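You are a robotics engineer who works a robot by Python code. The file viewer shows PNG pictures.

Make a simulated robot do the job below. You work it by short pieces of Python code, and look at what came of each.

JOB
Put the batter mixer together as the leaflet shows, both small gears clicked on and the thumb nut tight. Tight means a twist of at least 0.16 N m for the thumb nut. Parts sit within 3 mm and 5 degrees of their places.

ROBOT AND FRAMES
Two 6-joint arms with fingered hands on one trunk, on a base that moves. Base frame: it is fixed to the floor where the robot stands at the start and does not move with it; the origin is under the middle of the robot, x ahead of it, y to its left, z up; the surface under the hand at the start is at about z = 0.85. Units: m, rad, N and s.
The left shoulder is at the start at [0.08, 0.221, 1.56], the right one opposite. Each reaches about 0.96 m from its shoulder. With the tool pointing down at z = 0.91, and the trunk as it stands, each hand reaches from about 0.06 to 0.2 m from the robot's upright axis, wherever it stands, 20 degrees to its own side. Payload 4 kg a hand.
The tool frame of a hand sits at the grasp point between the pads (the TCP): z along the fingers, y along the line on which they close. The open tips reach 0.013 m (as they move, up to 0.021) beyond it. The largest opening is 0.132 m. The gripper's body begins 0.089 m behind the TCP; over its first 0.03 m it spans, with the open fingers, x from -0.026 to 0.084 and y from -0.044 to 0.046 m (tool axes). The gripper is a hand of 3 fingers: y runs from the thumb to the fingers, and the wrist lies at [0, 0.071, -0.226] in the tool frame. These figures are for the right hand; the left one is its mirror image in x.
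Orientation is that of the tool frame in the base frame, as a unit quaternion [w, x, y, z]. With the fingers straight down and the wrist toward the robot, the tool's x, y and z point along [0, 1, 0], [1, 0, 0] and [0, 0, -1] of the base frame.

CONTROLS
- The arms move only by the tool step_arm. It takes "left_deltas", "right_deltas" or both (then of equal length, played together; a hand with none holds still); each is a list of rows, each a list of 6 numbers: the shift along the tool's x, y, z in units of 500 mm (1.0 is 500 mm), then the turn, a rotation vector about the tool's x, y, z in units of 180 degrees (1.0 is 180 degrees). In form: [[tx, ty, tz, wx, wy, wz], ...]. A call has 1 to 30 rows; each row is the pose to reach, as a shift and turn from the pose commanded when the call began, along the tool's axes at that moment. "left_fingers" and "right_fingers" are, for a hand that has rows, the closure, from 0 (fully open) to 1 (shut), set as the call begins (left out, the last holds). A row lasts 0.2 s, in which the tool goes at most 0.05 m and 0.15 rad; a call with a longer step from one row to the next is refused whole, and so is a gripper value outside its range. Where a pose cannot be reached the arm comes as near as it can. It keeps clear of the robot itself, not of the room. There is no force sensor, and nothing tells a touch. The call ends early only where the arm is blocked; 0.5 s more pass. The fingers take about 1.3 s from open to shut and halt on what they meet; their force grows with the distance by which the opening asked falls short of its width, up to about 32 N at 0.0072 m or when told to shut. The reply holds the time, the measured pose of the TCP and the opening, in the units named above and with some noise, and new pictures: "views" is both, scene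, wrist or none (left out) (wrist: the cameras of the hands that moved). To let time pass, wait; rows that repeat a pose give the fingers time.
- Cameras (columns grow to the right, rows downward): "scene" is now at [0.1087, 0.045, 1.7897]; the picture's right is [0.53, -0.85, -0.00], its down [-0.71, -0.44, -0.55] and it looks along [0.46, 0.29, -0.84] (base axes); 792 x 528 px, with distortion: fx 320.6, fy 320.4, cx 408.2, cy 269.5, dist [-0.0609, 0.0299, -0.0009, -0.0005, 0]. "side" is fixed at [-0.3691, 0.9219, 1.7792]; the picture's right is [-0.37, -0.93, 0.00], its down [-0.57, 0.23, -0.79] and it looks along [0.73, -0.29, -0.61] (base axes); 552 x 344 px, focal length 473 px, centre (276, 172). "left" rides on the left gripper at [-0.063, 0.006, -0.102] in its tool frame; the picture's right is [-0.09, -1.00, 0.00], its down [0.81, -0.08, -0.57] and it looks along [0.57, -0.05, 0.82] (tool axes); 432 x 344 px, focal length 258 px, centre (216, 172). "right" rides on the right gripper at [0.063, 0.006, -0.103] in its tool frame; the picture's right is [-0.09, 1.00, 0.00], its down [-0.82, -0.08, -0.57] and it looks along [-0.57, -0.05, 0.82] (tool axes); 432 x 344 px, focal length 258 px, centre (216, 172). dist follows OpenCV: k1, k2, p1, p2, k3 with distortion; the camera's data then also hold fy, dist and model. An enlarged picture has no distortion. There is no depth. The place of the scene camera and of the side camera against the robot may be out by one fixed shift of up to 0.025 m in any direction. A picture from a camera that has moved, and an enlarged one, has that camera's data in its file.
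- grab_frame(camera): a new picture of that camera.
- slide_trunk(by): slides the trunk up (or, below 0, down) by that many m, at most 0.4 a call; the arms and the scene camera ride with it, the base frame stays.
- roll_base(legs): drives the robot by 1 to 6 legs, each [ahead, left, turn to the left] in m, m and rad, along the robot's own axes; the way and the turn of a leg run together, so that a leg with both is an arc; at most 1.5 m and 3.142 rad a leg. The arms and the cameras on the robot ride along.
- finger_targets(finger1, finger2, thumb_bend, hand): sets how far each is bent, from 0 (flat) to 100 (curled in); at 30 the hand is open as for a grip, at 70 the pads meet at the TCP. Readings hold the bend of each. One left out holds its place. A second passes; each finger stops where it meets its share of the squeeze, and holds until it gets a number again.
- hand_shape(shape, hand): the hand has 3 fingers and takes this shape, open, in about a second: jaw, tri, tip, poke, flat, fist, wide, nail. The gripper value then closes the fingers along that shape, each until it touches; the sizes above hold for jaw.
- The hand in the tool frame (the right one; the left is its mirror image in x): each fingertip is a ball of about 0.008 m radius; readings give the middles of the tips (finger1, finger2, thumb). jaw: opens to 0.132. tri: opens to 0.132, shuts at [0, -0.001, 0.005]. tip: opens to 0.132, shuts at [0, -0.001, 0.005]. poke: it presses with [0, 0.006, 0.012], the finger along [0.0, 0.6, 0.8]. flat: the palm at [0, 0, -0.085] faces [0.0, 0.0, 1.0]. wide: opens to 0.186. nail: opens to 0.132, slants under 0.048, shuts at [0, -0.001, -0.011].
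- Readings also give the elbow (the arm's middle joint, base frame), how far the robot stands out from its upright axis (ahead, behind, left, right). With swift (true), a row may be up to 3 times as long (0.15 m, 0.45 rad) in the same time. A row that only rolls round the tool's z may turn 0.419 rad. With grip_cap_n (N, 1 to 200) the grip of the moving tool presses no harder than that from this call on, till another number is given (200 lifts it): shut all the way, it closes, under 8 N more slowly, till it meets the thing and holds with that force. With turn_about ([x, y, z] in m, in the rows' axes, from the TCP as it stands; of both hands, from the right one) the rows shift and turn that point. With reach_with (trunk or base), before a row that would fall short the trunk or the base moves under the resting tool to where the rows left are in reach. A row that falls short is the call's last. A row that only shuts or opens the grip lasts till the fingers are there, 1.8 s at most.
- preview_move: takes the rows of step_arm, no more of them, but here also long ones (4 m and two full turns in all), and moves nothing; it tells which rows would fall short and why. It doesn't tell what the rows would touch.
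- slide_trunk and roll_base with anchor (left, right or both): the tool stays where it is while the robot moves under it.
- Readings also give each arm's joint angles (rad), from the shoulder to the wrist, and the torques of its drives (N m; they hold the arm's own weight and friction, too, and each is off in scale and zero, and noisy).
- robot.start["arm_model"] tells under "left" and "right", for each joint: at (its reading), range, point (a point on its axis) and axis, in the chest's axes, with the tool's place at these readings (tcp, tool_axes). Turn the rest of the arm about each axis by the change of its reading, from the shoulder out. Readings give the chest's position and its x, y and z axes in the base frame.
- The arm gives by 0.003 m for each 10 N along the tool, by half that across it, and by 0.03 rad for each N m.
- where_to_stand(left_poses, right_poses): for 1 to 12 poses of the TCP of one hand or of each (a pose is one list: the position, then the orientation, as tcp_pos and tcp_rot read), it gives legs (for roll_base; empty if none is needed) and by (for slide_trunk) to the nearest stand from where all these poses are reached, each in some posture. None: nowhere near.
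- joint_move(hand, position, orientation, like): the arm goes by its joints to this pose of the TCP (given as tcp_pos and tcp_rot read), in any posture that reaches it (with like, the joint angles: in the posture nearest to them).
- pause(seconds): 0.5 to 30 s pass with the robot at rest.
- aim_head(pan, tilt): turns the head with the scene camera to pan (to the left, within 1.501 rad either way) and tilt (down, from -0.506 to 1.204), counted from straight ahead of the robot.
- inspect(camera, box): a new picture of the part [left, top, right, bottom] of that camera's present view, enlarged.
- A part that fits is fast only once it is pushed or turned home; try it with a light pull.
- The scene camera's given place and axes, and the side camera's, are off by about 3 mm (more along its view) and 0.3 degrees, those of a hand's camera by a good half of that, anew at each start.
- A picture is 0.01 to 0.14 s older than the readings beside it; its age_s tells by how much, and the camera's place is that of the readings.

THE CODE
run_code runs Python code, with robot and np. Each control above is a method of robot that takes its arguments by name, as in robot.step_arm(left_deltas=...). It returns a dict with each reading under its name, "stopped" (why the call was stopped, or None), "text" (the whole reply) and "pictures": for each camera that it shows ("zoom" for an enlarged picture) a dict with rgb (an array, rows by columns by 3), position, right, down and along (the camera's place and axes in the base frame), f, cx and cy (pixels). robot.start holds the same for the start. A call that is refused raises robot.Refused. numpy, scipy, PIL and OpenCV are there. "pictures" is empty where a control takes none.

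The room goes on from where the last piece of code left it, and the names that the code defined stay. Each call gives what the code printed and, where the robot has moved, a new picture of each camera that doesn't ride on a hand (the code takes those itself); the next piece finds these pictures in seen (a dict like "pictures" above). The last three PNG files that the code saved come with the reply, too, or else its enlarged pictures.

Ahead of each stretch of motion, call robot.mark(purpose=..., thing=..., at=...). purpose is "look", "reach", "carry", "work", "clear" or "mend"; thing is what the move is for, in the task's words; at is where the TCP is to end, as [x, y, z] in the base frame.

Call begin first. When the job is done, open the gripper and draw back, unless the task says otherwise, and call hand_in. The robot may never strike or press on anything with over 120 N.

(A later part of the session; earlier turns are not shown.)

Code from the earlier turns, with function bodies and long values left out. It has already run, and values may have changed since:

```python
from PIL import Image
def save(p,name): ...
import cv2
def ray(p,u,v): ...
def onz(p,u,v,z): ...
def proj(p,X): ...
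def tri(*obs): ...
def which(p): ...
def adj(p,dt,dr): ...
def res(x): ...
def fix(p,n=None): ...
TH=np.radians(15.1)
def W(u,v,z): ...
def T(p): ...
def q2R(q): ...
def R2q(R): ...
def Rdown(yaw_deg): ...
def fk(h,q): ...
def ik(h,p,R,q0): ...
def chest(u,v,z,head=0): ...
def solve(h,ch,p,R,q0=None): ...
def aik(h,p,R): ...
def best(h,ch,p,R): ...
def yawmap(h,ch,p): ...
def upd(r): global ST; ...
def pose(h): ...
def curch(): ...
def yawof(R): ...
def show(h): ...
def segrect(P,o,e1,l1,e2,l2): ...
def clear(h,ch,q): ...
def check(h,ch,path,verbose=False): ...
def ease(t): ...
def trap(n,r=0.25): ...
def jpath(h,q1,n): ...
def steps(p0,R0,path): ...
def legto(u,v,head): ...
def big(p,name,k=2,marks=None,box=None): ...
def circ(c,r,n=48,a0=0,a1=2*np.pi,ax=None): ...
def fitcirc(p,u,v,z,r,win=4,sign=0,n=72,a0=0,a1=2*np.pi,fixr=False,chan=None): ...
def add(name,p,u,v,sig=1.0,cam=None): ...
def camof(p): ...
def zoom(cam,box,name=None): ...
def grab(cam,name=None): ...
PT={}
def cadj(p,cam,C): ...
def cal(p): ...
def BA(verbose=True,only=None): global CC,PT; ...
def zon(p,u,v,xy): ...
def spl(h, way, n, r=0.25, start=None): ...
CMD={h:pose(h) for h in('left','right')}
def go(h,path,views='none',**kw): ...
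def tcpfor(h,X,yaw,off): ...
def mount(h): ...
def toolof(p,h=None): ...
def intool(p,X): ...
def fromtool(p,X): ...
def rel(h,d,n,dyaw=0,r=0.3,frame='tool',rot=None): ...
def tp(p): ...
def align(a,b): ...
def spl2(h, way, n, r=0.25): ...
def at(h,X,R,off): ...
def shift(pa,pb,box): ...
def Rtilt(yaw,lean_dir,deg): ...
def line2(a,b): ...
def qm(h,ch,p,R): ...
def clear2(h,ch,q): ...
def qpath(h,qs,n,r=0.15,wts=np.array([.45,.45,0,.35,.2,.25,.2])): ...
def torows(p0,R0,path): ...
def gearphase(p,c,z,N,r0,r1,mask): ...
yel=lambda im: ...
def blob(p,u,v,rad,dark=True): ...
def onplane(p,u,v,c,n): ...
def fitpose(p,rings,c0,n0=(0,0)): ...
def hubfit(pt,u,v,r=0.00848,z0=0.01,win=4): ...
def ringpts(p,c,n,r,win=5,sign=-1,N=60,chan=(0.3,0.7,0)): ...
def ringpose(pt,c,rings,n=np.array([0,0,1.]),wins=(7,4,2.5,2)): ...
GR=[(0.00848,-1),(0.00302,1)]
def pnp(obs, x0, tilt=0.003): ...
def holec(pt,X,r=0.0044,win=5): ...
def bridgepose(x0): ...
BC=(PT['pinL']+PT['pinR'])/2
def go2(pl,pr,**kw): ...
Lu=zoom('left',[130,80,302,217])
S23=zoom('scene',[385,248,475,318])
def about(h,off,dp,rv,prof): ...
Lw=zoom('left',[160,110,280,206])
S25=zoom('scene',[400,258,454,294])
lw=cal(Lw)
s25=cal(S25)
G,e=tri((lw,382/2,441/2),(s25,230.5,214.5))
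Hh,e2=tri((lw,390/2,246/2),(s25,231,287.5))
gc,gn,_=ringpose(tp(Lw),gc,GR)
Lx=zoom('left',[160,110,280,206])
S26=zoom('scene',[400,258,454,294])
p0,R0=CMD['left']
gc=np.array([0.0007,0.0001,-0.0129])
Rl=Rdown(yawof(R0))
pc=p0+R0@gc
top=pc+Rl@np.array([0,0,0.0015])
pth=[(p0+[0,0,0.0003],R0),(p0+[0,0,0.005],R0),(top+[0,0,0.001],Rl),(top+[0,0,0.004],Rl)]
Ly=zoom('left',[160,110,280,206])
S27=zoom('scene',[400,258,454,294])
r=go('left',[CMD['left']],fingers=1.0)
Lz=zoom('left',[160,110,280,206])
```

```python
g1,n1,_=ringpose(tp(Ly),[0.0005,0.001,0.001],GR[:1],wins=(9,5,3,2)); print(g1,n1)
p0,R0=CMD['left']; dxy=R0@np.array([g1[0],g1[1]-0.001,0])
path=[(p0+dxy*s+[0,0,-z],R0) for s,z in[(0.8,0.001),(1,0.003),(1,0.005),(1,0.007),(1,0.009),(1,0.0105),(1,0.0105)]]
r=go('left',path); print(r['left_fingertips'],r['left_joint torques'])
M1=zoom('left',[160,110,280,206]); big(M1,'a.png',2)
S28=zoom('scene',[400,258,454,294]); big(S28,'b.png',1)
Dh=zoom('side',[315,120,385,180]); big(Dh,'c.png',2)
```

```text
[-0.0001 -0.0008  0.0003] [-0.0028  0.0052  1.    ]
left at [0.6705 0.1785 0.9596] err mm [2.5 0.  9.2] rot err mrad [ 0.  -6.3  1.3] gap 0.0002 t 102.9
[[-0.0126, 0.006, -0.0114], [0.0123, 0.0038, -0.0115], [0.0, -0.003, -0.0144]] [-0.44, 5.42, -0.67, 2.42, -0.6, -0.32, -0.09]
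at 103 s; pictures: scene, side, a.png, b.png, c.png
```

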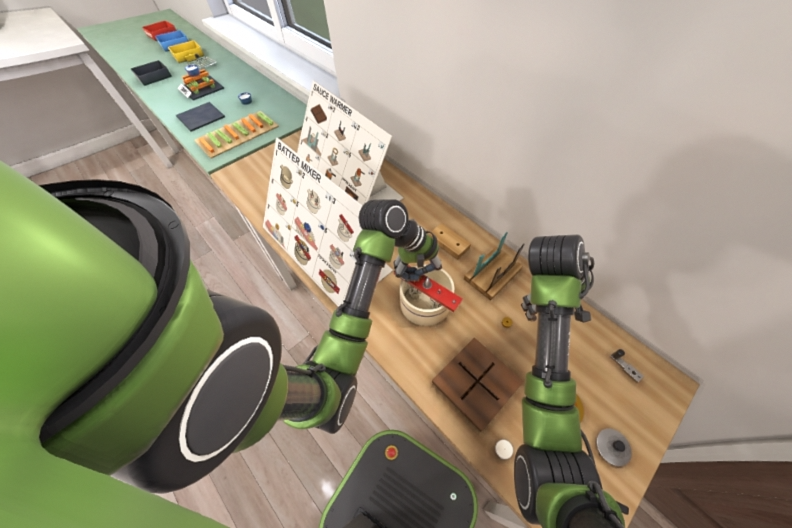

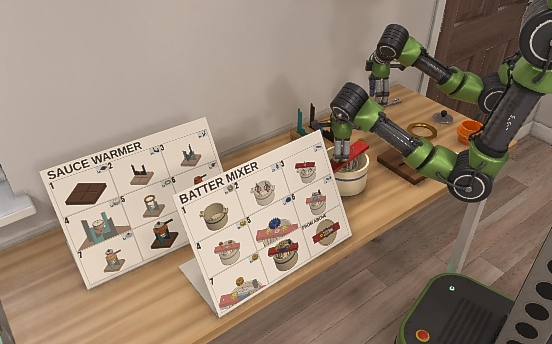

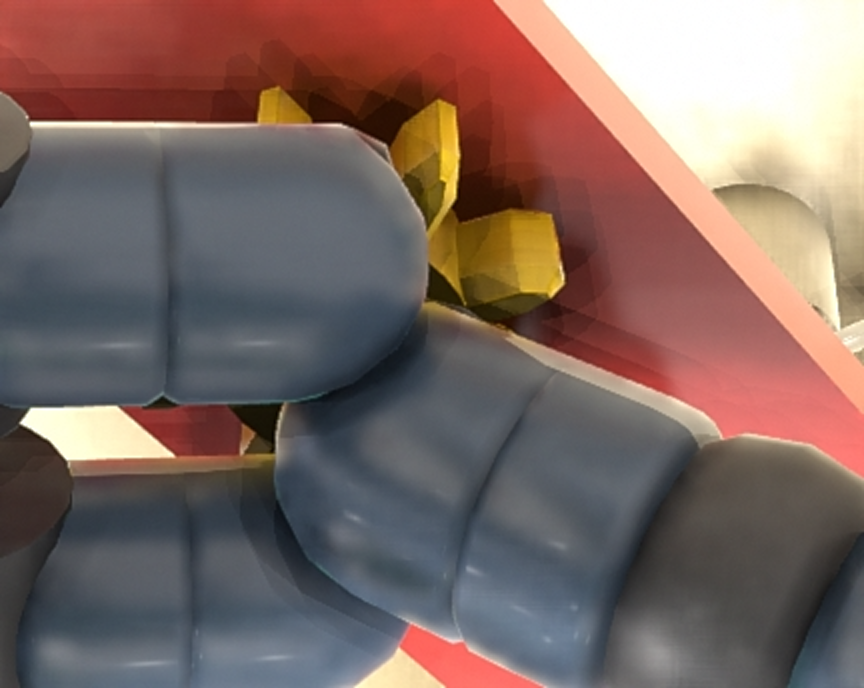

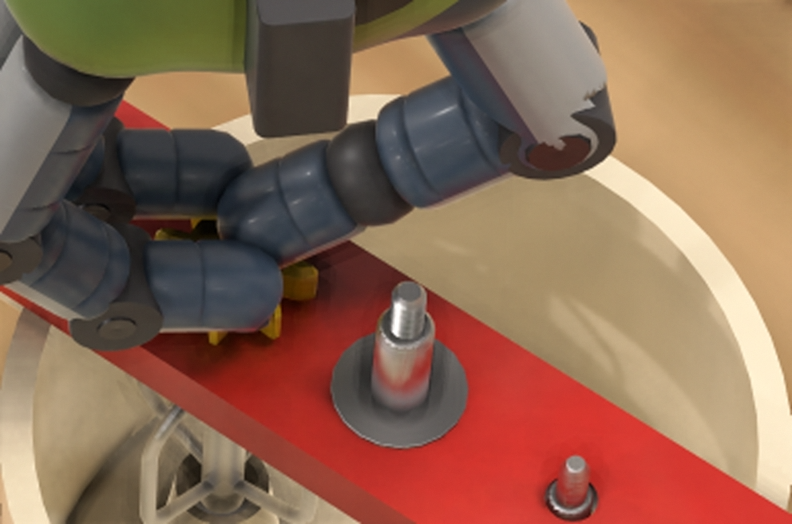

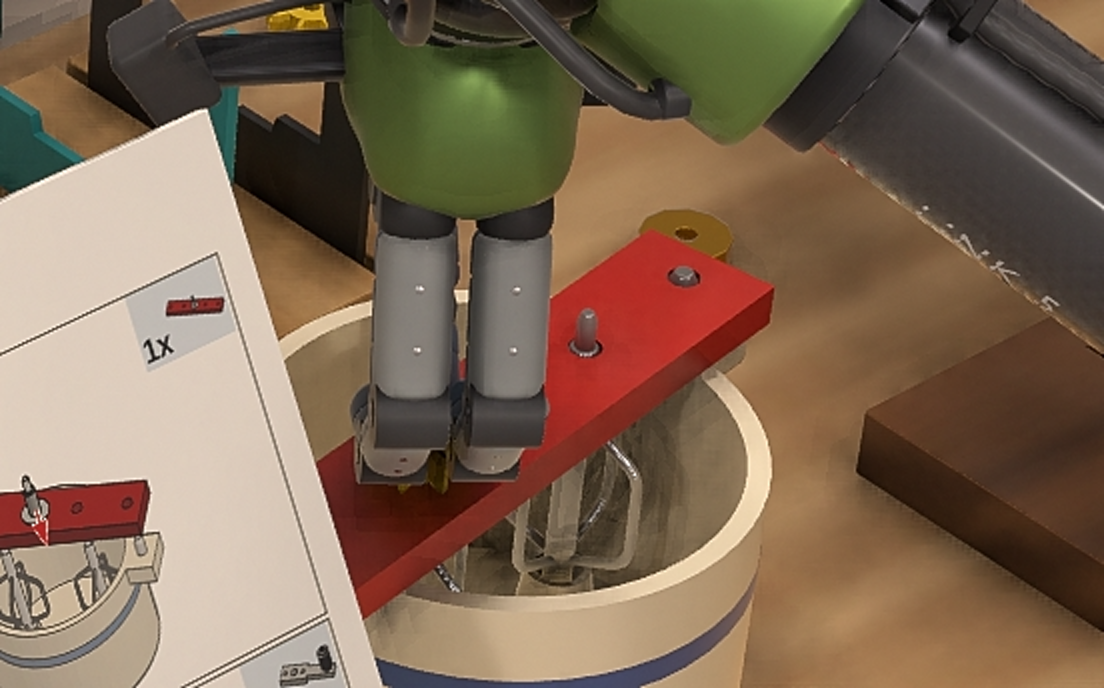

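```python
p0,R0=CMD['left']
r=go('left',[(p0+[0,0,z],R0) for z in(0.004,0.008,0.0105)])
p0,R0=CMD['left']; dxy=R0@np.array([0,0.0012,0])
r=go('left',[(p0,R0),(p0,R0),(p0+dxy+[0,0,-0.004],R0),(p0+dxy+[0,0,-0.009],R0),(p0+dxy+[0,0,-0.0125],R0)],fingers=0.78); print(r['left_fingertips'])
M2=zoom('left',[160,110,280,206]); big(M2,'a.png',2)
S29=zoom('scene',[400,258,454,294]); big(S29,'b.png',1)
print(ringpose(tp(M2),[0,0,-0.012],GR[:1],wins=(12,6,3,2)))
print('post',shift(S27,S29,[370,280,440,350]),'gear',shift(S27,S29,[200,290,290,350]),shift(S27,S29,[185,205,280,290]))
```

```text
left at [0.6685 0.1774 0.9637] err mm [ 0.5 -1.1  2.8] rot err mrad [-0.6 -4.4  1.3] gap 0.0002 t 103.9
left at [0.6685 0.1786 0.9509] err mm [ 1.5 -0.6  2.5] rot err mrad [-0.6 -4.4  1.3] gap 0.0277 t 106.2
[[-0.0123, 0.0218, -0.0098], [0.0121, 0.0214, -0.0114], [0.0004, -0.023, -0.0118]]
(array([ 0.0004,  0.001 , -0.0114]), array([0.0014, 0.0012, 1.    ]), np.float64(1.4))
post [0.11 0.4  0.97] gear [0.14 0.39 0.98] [0.13 0.37 0.97]
at 106 s; pictures: scene, side, a.png, b.png
```

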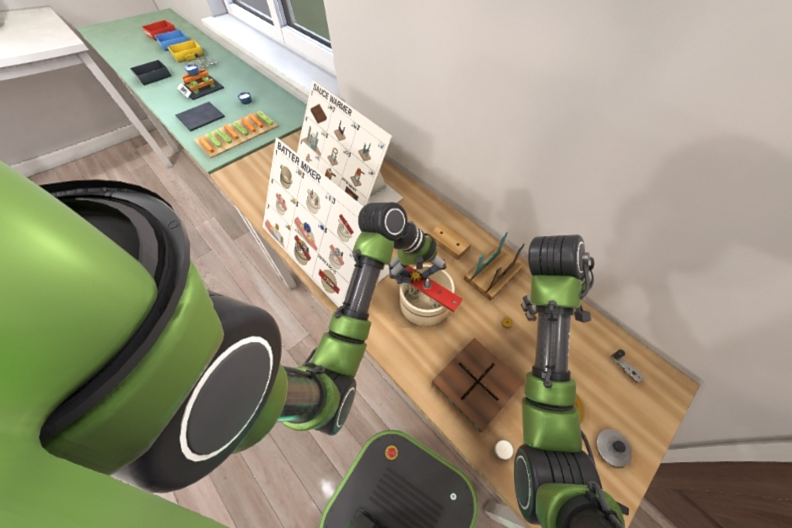

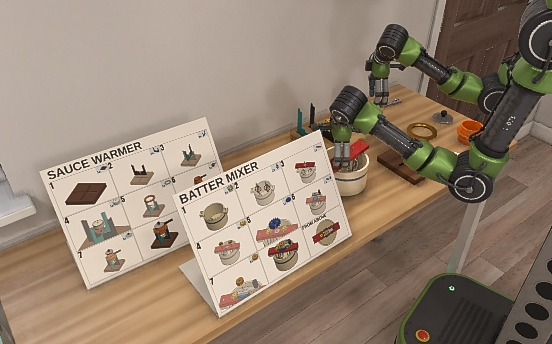

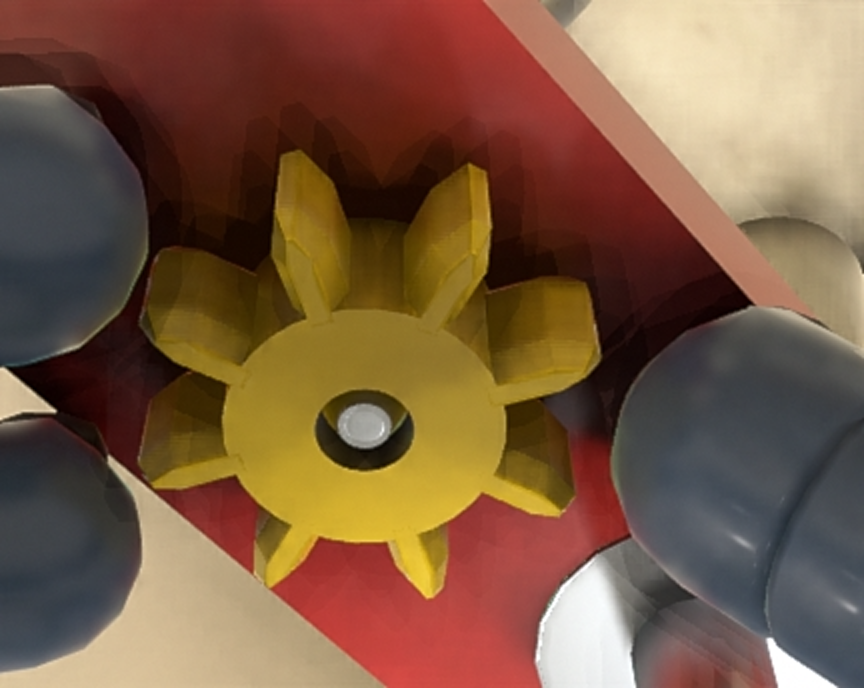

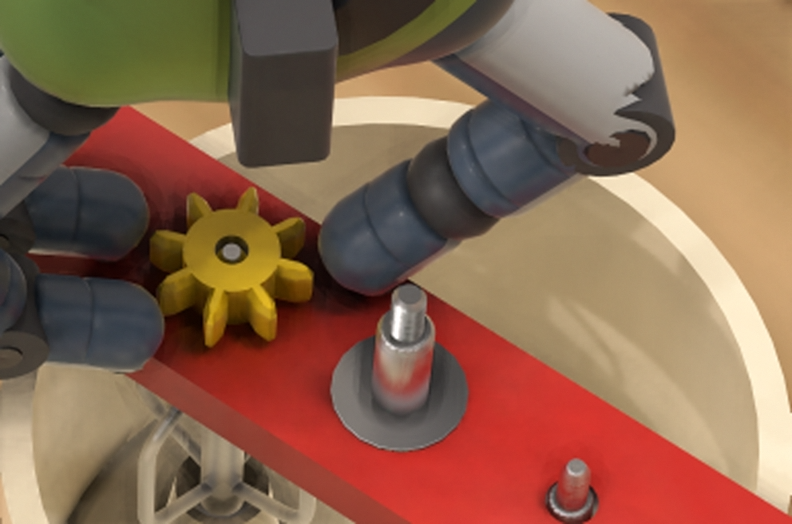

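```python
r=go('left',rel('left',[0,0.0008,0.0014],2)+[rel('left',[0,0.0008,0.0014],2)[-1]]*2,fingers=1.0); print(r['left_fingertips'])
M3=zoom('left',[160,110,280,206]); S30=zoom('scene',[400,258,454,294])
r=go('left',rel('left',[0,0,0.0035],3,frame='w')); print(r['left_fingertips'],r['left_joint torques'])
M4=zoom('left',[160,110,280,206]); big(M3,'c.png',2); big(M4,'a.png',2)
S31=zoom('scene',[400,258,454,294]); big(S31,'b.png',1)
print('post',shift(S29,S31,[370,280,440,350]),'gear',shift(S29,S31,[205,295,285,345]),'cage',shift(S29,S31,[135,420,200,515]))
```

```text
left at [0.6678 0.1803 0.9504] err mm [1.4 0.6 3.4] rot err mrad [-0.6 -4.4  1.3] gap 0.0198 t 107.4
[[-0.0117, 0.018, -0.0115], [0.0126, 0.0172, -0.0106], [-0.0001, -0.0184, -0.0134]]
left at [0.6676 0.1792 0.9532] err mm [ 1.3 -0.5  2.7] rot err mrad [-0.6 -4.4  1.3] gap 0.0193 t 108.6
[[-0.0117, 0.018, -0.0115], [0.0126, 0.0172, -0.0106], [0.0001, -0.0192, -0.0124]] [-0.21, 7.8, -0.28, 6.76, 0.56, -0.11, 0.05]
post [-3.06  2.47  0.98] gear [-4.55  2.12  0.97] cage [-0.35 -3.02  0.93]
at 109 s; pictures: scene, side, c.png, a.png, b.png
```

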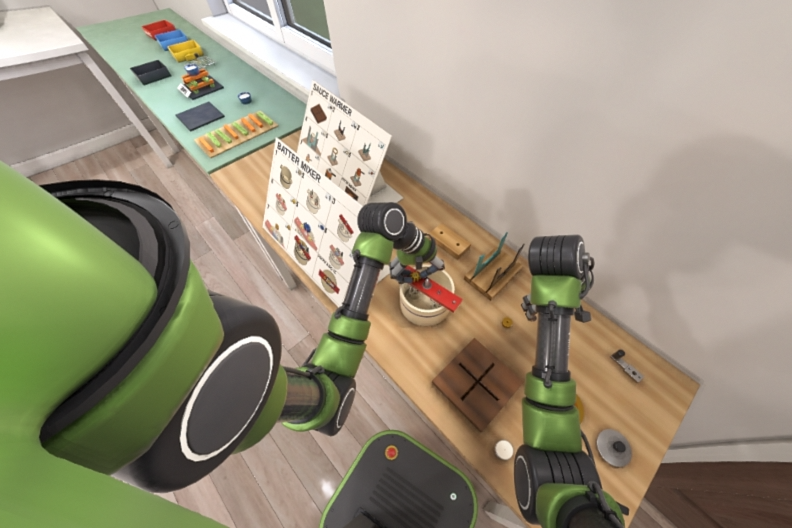

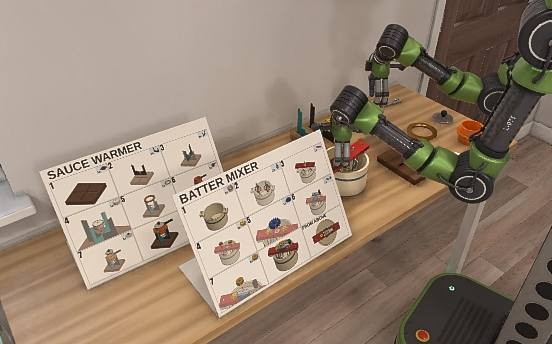

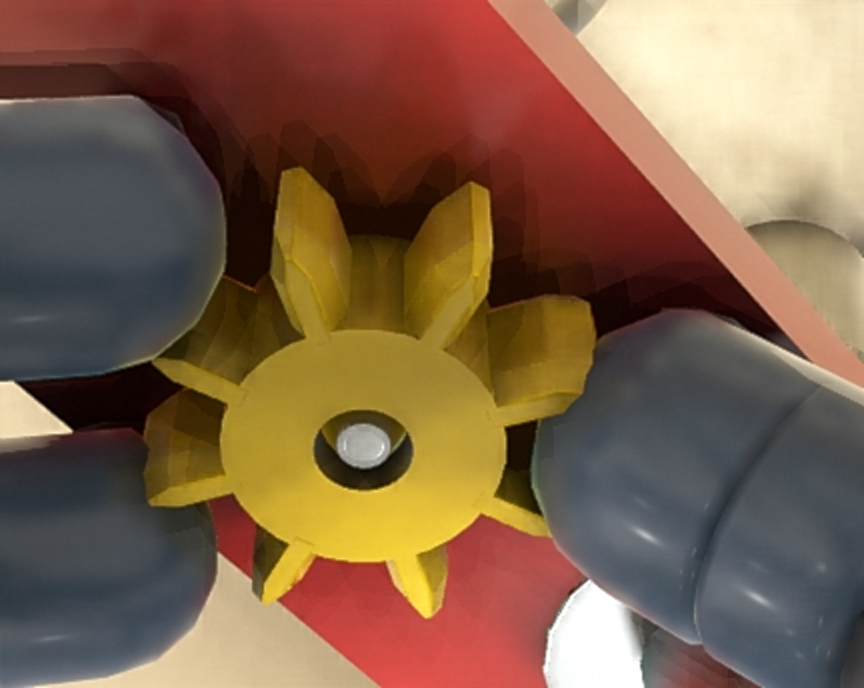

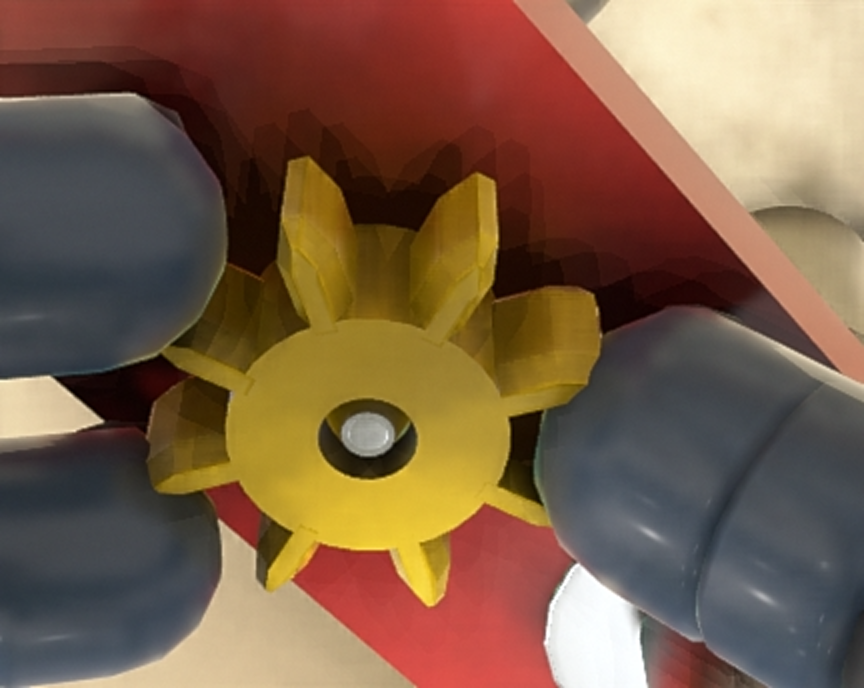

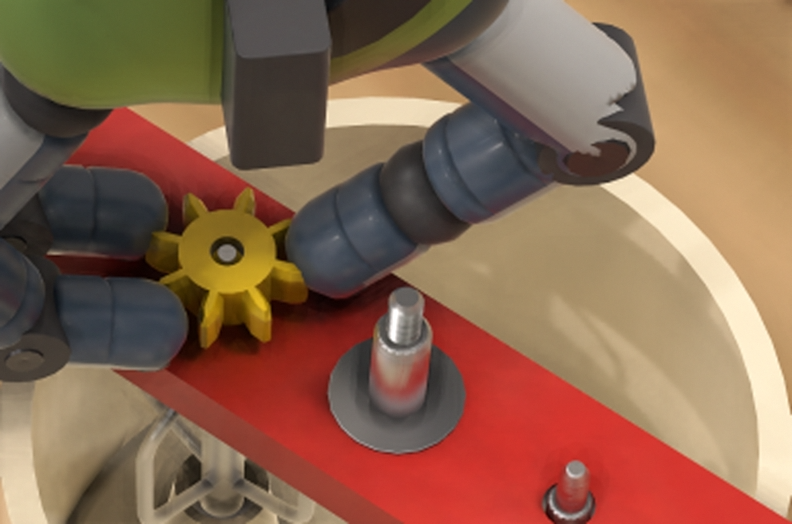

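```python
Di=zoom('side',[315,120,385,180]); big(Di,'c.png',2)
print('side: left cage',shift(Dh,Di,[212,275,236,298]),'bridge',shift(Dh,Di,[320,112,390,165]),'right beater',shift(Dh,Di,[280,150,305,182]))
for nm,Mp,Sp,gu in[('before',M2,S29,(231,251.5)),('pulled',M4,S31,(226.5,252.5))]:
    g_=ringpose(tp(Mp),[0,0.0005,-0.0118],GR[:1],wins=(12,6,3,2))[0]; uv=proj(tp(Mp),g_)
    G,e=tri((cal(Mp),*uv),(cal(Sp),*gu)); print(nm,g_,T(G),e,T(toolof(Mp)[0]))
a=np.asarray(S29['rgb']).astype('uint8')[380:524,110:330]; b=np.asarray(S31['rgb']).astype('uint8')[380:524,110:330]
Image.fromarray(cv2.resize(np.hstack([a,b]),None,fx=2.5,fy=2.5,interpolation=cv2.INTER_CUBIC)).save('a.png')
print('px per mm up',proj(cal(S31),PT['tL']+[0,0,.001])-proj(cal(S31),PT['tL']))
```

```text
side: left cage [ 1.83 -0.06  0.68] bridge [0.62 0.29 0.87] right beater [0.23 0.06 0.87]
before [ 0.0003  0.001  -0.0115] [0.6671 0.1786 0.9629] [0.0005, 0.0005] [0.6677 0.1786 0.9514]
pulled [ 0.0005  0.0008 -0.0122] [0.6661 0.1789 0.9637] [0.0006, 0.0006] [0.6669 0.1798 0.9524]
px per mm up [ 0.1293 -3.065 ]
at 109 s; pictures: c.png, a.png
```

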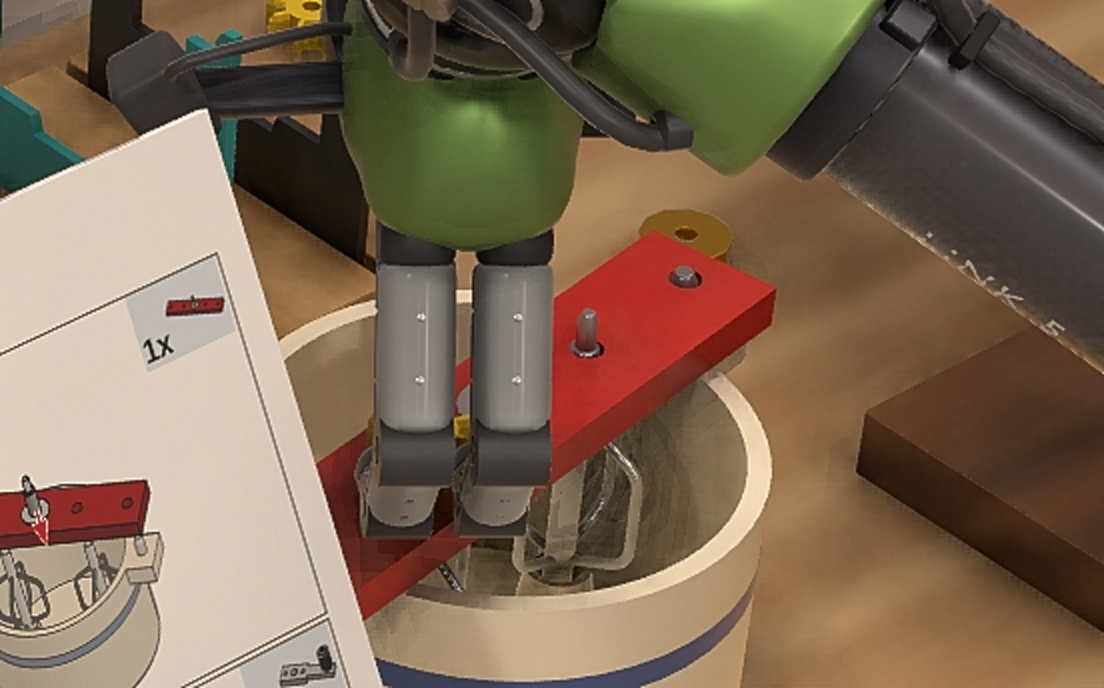

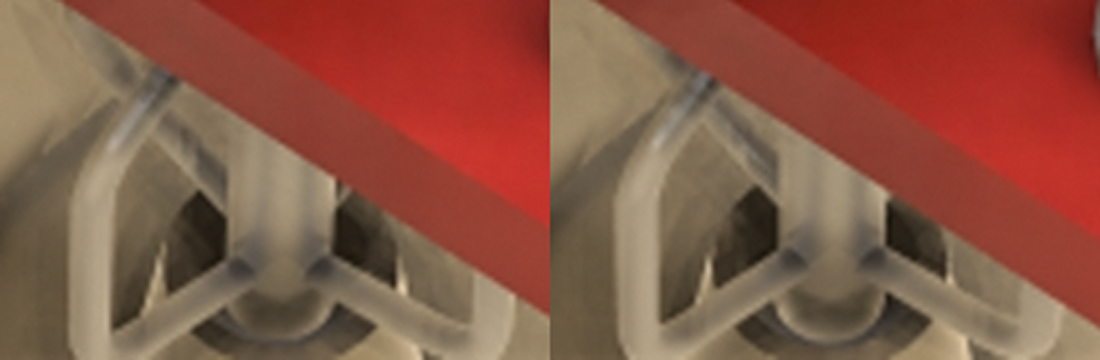

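```python
t_,R_=toolof(Ly)
for nm,(u,v),xx in[('thumb knuckle',(618,100),0.011),('thumb outer',(674,95),0.008)]:
    X=onplane(cal(S27),u,v,t_+R_@[xx,0,0],R_[:,0]); print(nm,R_.T@(X-t_))
t_,R_=toolof(Lu)
for nm,(u,v),xx in[('finger mid knuckle',(128,178),0.024),('finger distal knuckle',(186,222),0.022)]:
    X=onplane(cal(S23),u,v,t_+R_@[xx,0,0],R_[:,0]); print(nm,R_.T@(X-t_))
HP=np.array([[sx*0.012,-0.064,-0.054] for sx in(-1,1)]+[[-0.044,y,z] for y in(-0.016,0.012) for z in(-0.1,-0.135)]+[[-0.026,0.064,-0.04],[0,-0.034,-0.01]])
def wallgap(p,R): return 1.012-max(T(p+R@x)[0] for x in HP)
ch=curch(); gA=PT['gearA']
for y,lean in[(141.5,0),(141.5,4),(134,0),(96.5,0),(96.5,4)]:
    R=Rtilt(y,y+90,lean); p=np.array([*gA[:2],0.847]); print(y,lean,round(wallgap(p,R),4),check('right',ch,[(p,R),(p+[0,0,.05],R)]))
print(yawmap('right',ch,np.array([*gA[:2],0.847])),yawmap('right',ch,np.array([*PT['tR'][:2],0.97])))
R5=grab('right'); big(R5,'a.png',2,[proj(cal(R5),gA)])
S32=zoom('scene',[520,268,586,318]); big(S32,'b.png',1)
```

```text
thumb knuckle [ 0.011  -0.0632 -0.0534]
thumb outer [ 0.008  -0.0736 -0.0486]
finger mid knuckle [ 0.024   0.0569 -0.0526]
finger distal knuckle [ 0.022   0.0393 -0.0198]
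141.5 0 0.0005 (-9, {'leaf': 0.325, 'leaf2': 0.43, 'wall': -0.009})
141.5 4 0.0029 (-9, {'leaf': 0.329, 'leaf2': 0.442, 'wall': -0.007})
134 0 0.005 (-9, {'leaf': 0.324, 'leaf2': 0.423, 'wall': -0.005})
96.5 0 0.0126 (-9, {})
96.5 4 0.0196 (-9, {})
                #####.#####          ..............+########+.+########+.
at 109 s; pictures: a.png, b.png
```

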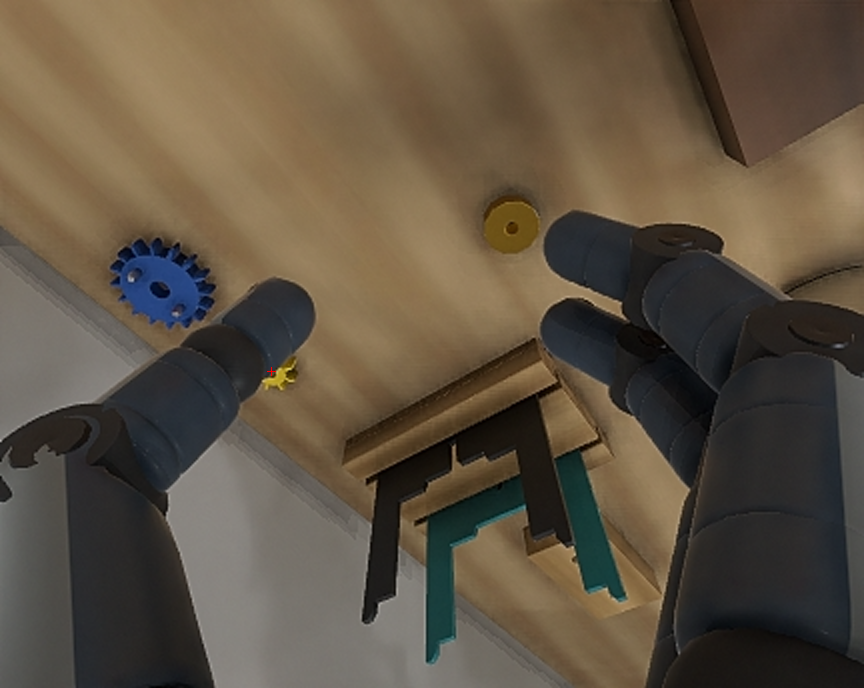

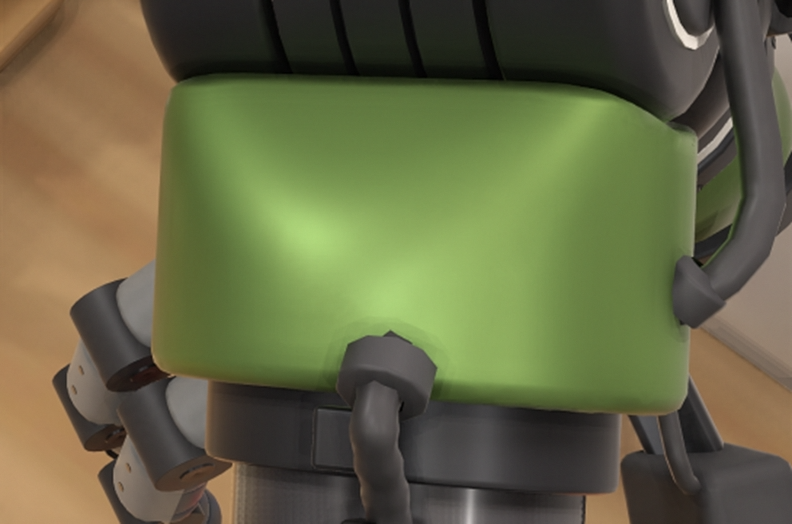

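```python
HP[0:2,1]=-0.075
bl=PT['blue']; tR=PT['tR']
def tasks():
    return [('gA',[(np.array([*gA[:2],z]),Rtilt(96.5,186,2.5)) for z in(0.847,0.90)]),('gAP',[(np.array([*tR[:2],z]),Rtilt(186.4,276,2.5)) for z in(0.95,1.0)]),
     ('bl',[(np.array([*bl[:2],z]),Rtilt(103.6,193,3)) for z in(0.85,0.90)]),('blP',[(np.array([*BC[:2],z]),Rtilt(110.6,200,3)) for z in(0.955,1.0)]),
     ('blP+22',[(np.array([*BC[:2],z]),Rtilt(133,223,3)) for z in(0.955,1.0)]),
     ('cr',[(W(.908,-.357,z),Rdown(172.5)) for z in(0.86,0.92)]),('crP',[(np.array([*BC[:2],z]),Rdown(189.4)) for z in(0.97,1.02)])]
for u0,v0,hd in[(0.252,-0.189,14.2),(0.28,-0.20,14),(0.25,-0.12,14),(0.25,-0.05,14),(0.25,-0.19,30),(0.20,-0.05,14),(0.2,0.0,5)]:
    o=[]
    for nm,ps in tasks():
        ok=[zc for zc in np.arange(1.2,1.59,0.02) if min(best('right',chest(u0,v0,zc,hd),p,R)[0] for p,R in ps)>0.04 and all((best('right',chest(u0,v0,zc,hd),p,R)[1][3]>0.3 and best('right',chest(u0,v0,zc,hd),p,R)[1][6]<0) for p,R in ps)]
        o.append(f"{nm} {min(ok):.2f}-{max(ok):.2f}" if ok else nm+' none')
    print(u0,v0,hd,' | '.join(o))
r5=cal(R5)
print('holder edge',T(onz(r5,344/2,443/2,0.85)),T(onz(r5,535/2,340/2,0.85)),T(onz(r5,344/2,470/2,0.872)))
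```

```text
0.252 -0.189 14.2 gA 1.28-1.28 | gAP 1.22-1.58 | bl 1.28-1.40 | blP none | blP+22 1.46-1.54 | cr 1.34-1.58 | crP 1.20-1.58
0.28 -0.2 14 gA 1.32-1.32 | gAP 1.24-1.58 | bl 1.32-1.42 | blP none | blP+22 1.46-1.54 | cr 1.30-1.58 | crP 1.22-1.58
0.25 -0.12 14 gA 1.32-1.36 | gAP 1.26-1.58 | bl 1.28-1.44 | blP 1.56-1.58 | blP+22 1.50-1.58 | cr none | crP 1.26-1.58
0.25 -0.05 14 gA 1.32-1.42 | gAP 1.30-1.58 | bl 1.26-1.48 | blP none | blP+22 1.50-1.58 | cr none | crP 1.30-1.58
0.25 -0.19 30 gA 1.38-1.42 | gAP 1.28-1.58 | bl 1.34-1.48 | blP 1.58-1.58 | blP+22 1.52-1.58 | cr none | crP 1.28-1.58
0.2 -0.05 14 gA 1.24-1.34 | gAP 1.26-1.58 | bl 1.20-1.40 | blP 1.56-1.58 | blP+22 1.46-1.58 | cr none | crP 1.28-1.58
0.2 0.0 5 gA 1.20-1.28 | gAP 1.26-1.58 | bl 1.20-1.36 | blP 1.54-1.58 | blP+22 1.44-1.58 | cr none | crP 1.26-1.58
holder edge [0.9657 0.0259 0.85  ] [0.8151 0.025  0.85  ] [0.9648 0.0295 0.872 ]
at 109 s; pictures: none, as the robot has not moved
```

```python
def marg(ch,ps):
    m=9
    for p,R in ps:
        a,q=best('right',ch,p,R)
        if q is None or q[6]>0: return -9
        m=min(m,a,(q[3]-0.25)*0.5)
    return m
TK=dict(tasks()); out=[]
for u0 in(0.22,0.25,0.28):
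  for v0 in(-0.19,-0.15,-0.11,-0.07,-0.03):
    for hd in(5,14,22,30):
        zl=max((min(marg(chest(u0,v0,z,hd),TK[k]) for k in('gA','gAP','bl')),z) for z in(1.33,1.36,1.39,1.43))
        zh=max((marg(chest(u0,v0,z,hd),TK['blP']),z) for z in(1.52,1.55,1.585))
        out.append((round(min(zl[0],zh[0]),3),u0,v0,hd,np.round(zl,3),np.round(zh,3)))
for o in sorted(out,key=lambda o:-o[0])[:10]: print(o)
```

```text
(np.float64(0.125), 0.25, -0.07, 5, array([0.125, 1.33 ]), array([0.127, 1.585]))
(np.float64(0.101), 0.22, -0.07, 14, array([0.155, 1.33 ]), array([0.101, 1.585]))
(np.float64(0.1), 0.25, -0.11, 14, array([0.149, 1.36 ]), array([0.1  , 1.585]))
(np.float64(0.09), 0.25, -0.15, 22, array([0.146, 1.39 ]), array([0.09 , 1.585]))
(np.float64(0.087), 0.25, -0.19, 30, array([0.101, 1.39 ]), array([0.087, 1.585]))
(np.float64(0.085), 0.25, -0.03, 5, array([0.162, 1.36 ]), array([0.085, 1.585]))
(np.float64(0.08), 0.25, -0.15, 14, array([0.091, 1.33 ]), array([0.08, 1.55]))
(np.float64(0.077), 0.22, -0.11, 22, array([0.149, 1.36 ]), array([0.077, 1.585]))
(np.float64(0.072), 0.28, -0.11, 5, array([0.103, 1.33 ]), array([0.072, 1.585]))
(np.float64(0.07), 0.22, -0.03, 14, array([0.208, 1.36 ]), array([0.07 , 1.585]))
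at 109 s; pictures: none, as the robot has not moved
```

```python
ch=curch(); p0,R0=CMD['left']
r=go('left',rel('left',[0,0,-0.003],2,frame='w'))
p0,R0=CMD['left']
robot.mark(purpose='clear',thing='far small gear',at=W(.37,.21,.94).tolist())
up=[(p0+[0,0,z],R0) for z in(0.0003,0.004,0.016,0.034)]
CMD0=CMD['left']; CMD['left']=up[-1]
rest=spl2('left',[(p0+W(-.03,0,.052),Rdown(150)),(W(.52,.18,.985),Rtilt(175,200,5)),(W(.37,.22,.945),Rdown(205))],14,0.25); CMD['left']=CMD0
path=up+rest; c=check('left',ch,path); print(steps(p0,R0,path),c)
pv=robot.preview_move(left_deltas=torows(*CMD['left'],path))['text']; print(pv)
assert c[0]>0.03 and c[1]['leaf']>0.02 and 'every row is in reach' in pv
r=go('left',path,fingers=0.78)
S33=zoom('scene',[400,258,472,306]); big(S33,'a.png',1)
Dj=zoom('side',[315,120,385,180]); big(Dj,'c.png',2)
```

```text
left at [0.6673 0.1795 0.95  ] err mm [ 0.9 -0.2  2.5] rot err mrad [-1.8 -7.   1.3] gap 0.019 t 109.6
(np.float64(0.029503700709927014), 0.10378336188804445) (np.float64(0.052), {'leaf': 0.024, 'leaf2': 0.258, 'wall': 0.278})
left hand would fall short: row 12, 13, 14, 15, 16, 17, 18 (row 12: the arm would meet the robot's body; short by 0.018 m and 0.052 rad; no clear posture reaches the last pose from here; it does with the base 0.1 m ahead and 0.0 to the left; it does with the tool turned by [0.175, -0.192, 0.0] rad about the base axes; with reach_with the robot looks for a place from which the rows are in reach)
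left fingertips at the last pose, as now bent (base frame): [[0.28, 0.307, 0.957], [0.296, 0.289, 0.957], [0.316, 0.321, 0.958]]
Traceback (most recent call last):
  File "code100", line 11, in <module>
    assert c[0]>0.03 and c[1]['leaf']>0.02 and 'every row is in reach' in pv
           ^^^^^^^^^^^^^^^^^^^^^^^^^^^^^^^^^^^^^^^^^^^^^^^^^^^^^^^^^^^^^^^^^
AssertionError
at 110 s; pictures: scene, side
```

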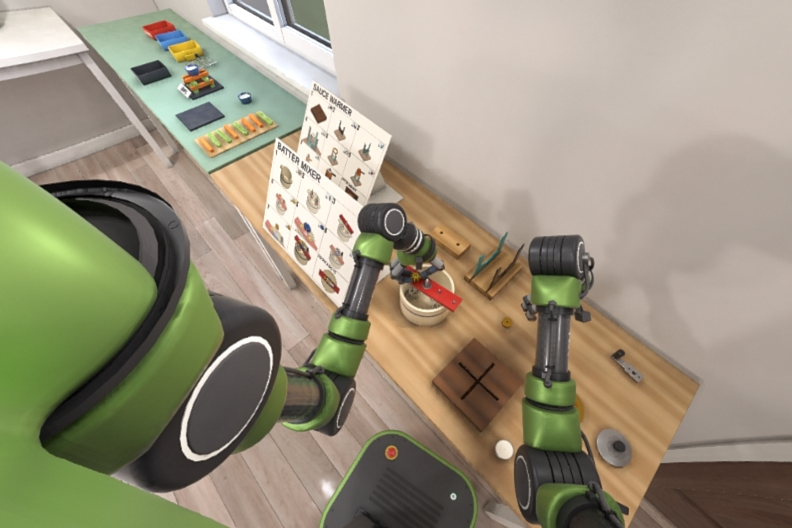

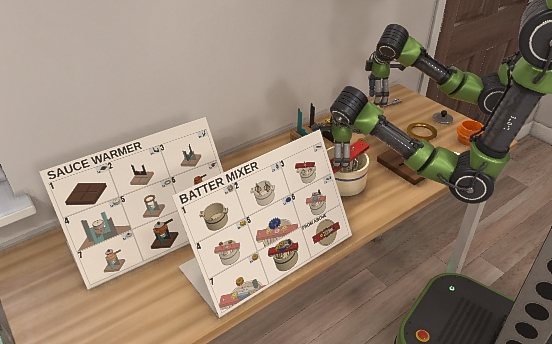

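```python
p0,R0=CMD['left']
up=[(p0+[0,0,z],R0) for z in(0.0003,0.004,0.016,0.034)]
CMD0=CMD['left']; CMD['left']=up[-1]
rest=spl2('left',[(p0+W(-.03,-0.004,.05),Rdown(150)),(W(.53,.20,1.0),Rtilt(176,200,3)),(W(.42,.38,.97),Rdown(200)),(W(.31,.43,.90),Rdown(220))],17,0.22); CMD['left']=CMD0
path=up+rest; c=check('left',ch,path); print(steps(p0,R0,path),c)
pv=robot.preview_move(left_deltas=torows(*CMD['left'],path))['text']; print(pv)
assert c[0]>0.03 and c[1]['leaf']>0.02 and 'every row is in reach' in pv
robot.mark(purpose='clear',thing='far small gear',at=path[-1][0].tolist())
r=go('left',path,fingers=0.78)
S33=zoom('scene',[400,258,472,306]); big(S33,'a.png',1)
Dj=zoom('side',[315,120,385,180]); big(Dj,'c.png',2)
```

```text
(np.float64(0.046694376127259185), 0.12636311501994185) (np.float64(0.106), {'leaf': 0.024, 'leaf2': 0.258, 'wall': 0.278})
every row is in reach
left fingertips at the last pose, as now bent (base frame): [[0.169, 0.489, 0.911], [0.189, 0.475, 0.912], [0.199, 0.511, 0.913]]
left at [0.3112 0.431  0.9028] err mm [1.2 1.  2.8] rot err mrad [-6.6 -2.9 -0.2] gap 0.0288 t 114.9
at 115 s; pictures: scene, side, a.png, c.png
```

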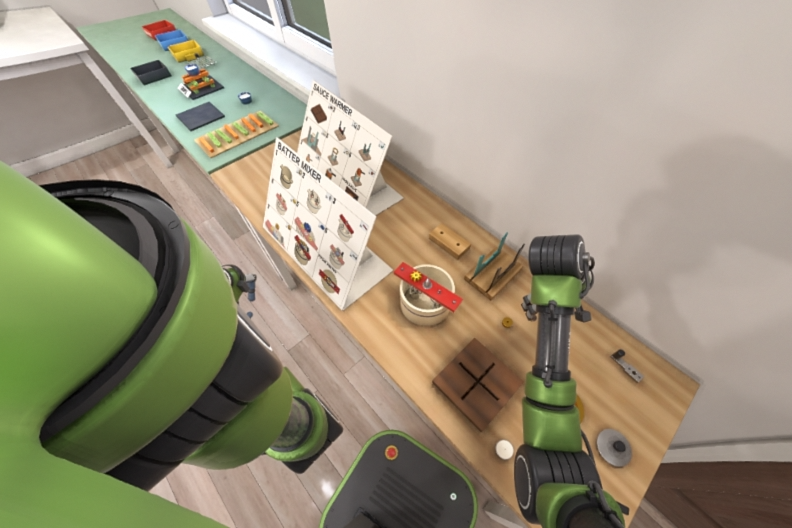

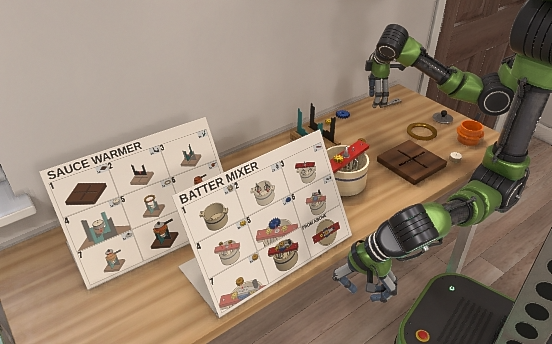

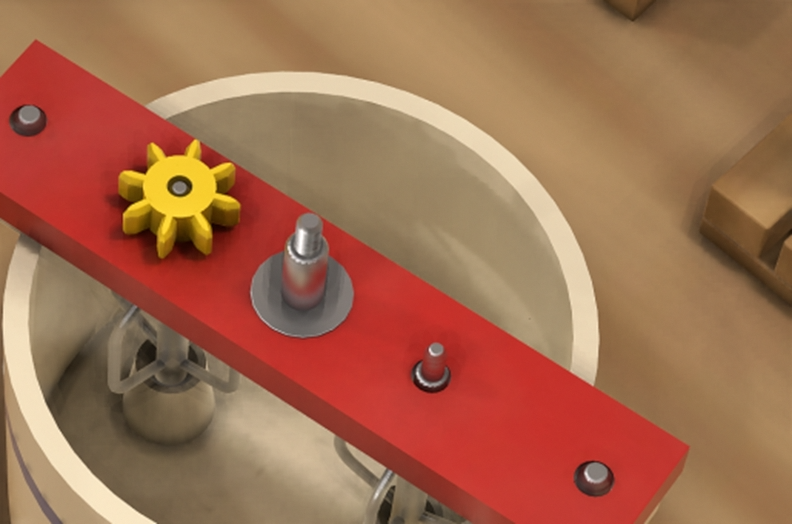

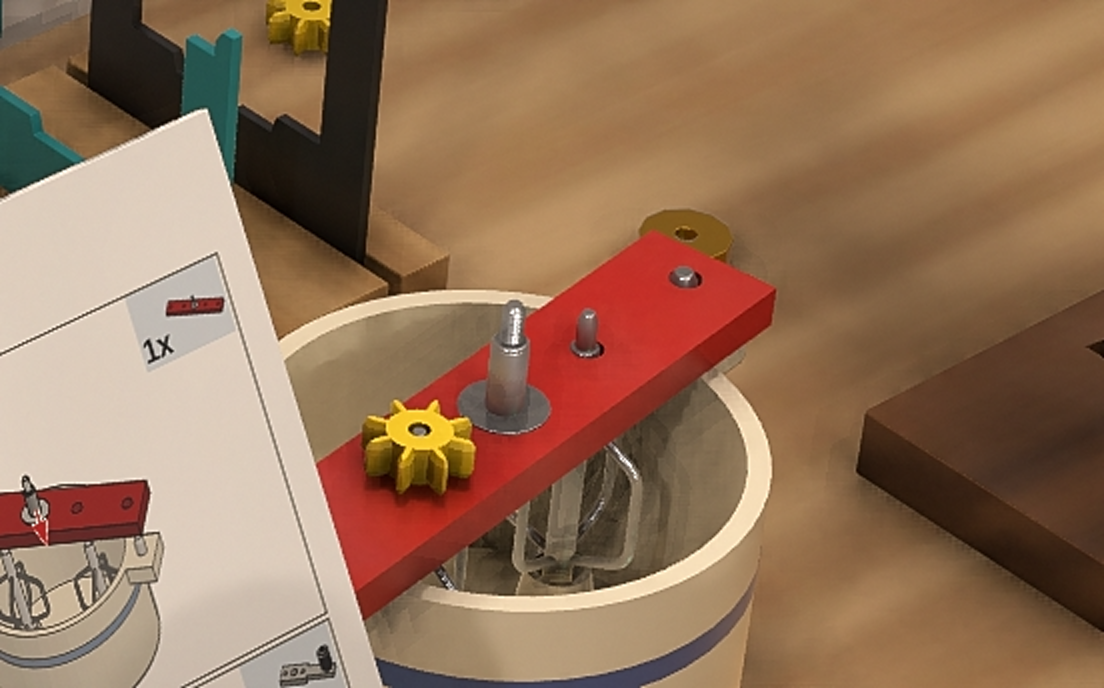

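```python
s33=cal(S33); dj=cal(Dj)
AS={}
for n,a,b in[('gL',(179.5,187),(420/2,430/2)),('tR',(436,349),(588/2,313/2)),('post',(309,221),(514/2,304/2)),('washer',(302,293),(504/2,407/2)),('pinR',(596.5,472),(684/2,271/2)),('shR',(432,375),(587/2,349/2))]:
    X,e=tri((s33,*a),(dj,*b)); AS[n]=X; print(n,T(X),e)
brt=lambda im:(im[...,2]<0.45*im[...,1])&(im[...,0]>200)&(im[...,1]>0.7*im[...,0])
ph,q_=gearphase(s33,AS['gL'],AS['gL'][2],8,0.0095,0.012,brt); print('gL gap dir',(np.degrees(ph-TH)+22.5)%45,'want',99.35%45,q_)
robot.mark(purpose='reach',thing='second small gear',at=[*gA[:2].tolist(),0.847])
r=upd(robot.hand_shape(shape='nail',hand='right'))
r=upd(robot.roll_base(legs=[legto(0.25,-0.115,15)])); print(T([*r['robot x, y, heading'][:2],0]),np.degrees(r['robot x, y, heading'][2]-TH))
pa=pose('right')
r=upd(robot.slide_trunk(by=-0.065)); print(r['chest position']); show('right'); show('left')
R6=grab('right'); big(R6,'a.png',2,[proj(cal(R6),gA)])
```

```text
gL [0.6686 0.1786 0.9618] [0.0001, 0.0001]
tR [0.6806 0.108  0.9611] [0.0001, 0.0001]
post [0.674  0.1433 0.9823] [0.0002, 0.0002]
washer [0.6739 0.1432 0.9504] [0.0, 0.0]
pinR [0.6877 0.0645 0.9522] [0.0001, 0.0001]
shR [0.68   0.1076 0.9499] [0.0001, 0.0001]
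gL gap dir 6.8668048567337205 want 9.349999999999994 0.8923441603444086
[ 0.245 -0.118  0.   ] 15.381354700959799
[0.2709, -0.0472, 1.3654]
right T [ 0.7965 -0.0219  0.9366] yaw 151.09 z-axis [ 0.0029  0.0034 -1.    ] gap 0.1313 q [-0.47  0.34  0.    1.76 -0.67 -1.77 -2.14]
left T [0.2986 0.5038 0.8382] yaw 220.93 z-axis [ 0.004  -0.0049 -1.    ] gap 0.0288 q [ 1.37 -0.08  0.    1.98  0.55 -1.45  2.28]
at 119 s; pictures: scene, side, a.png
```

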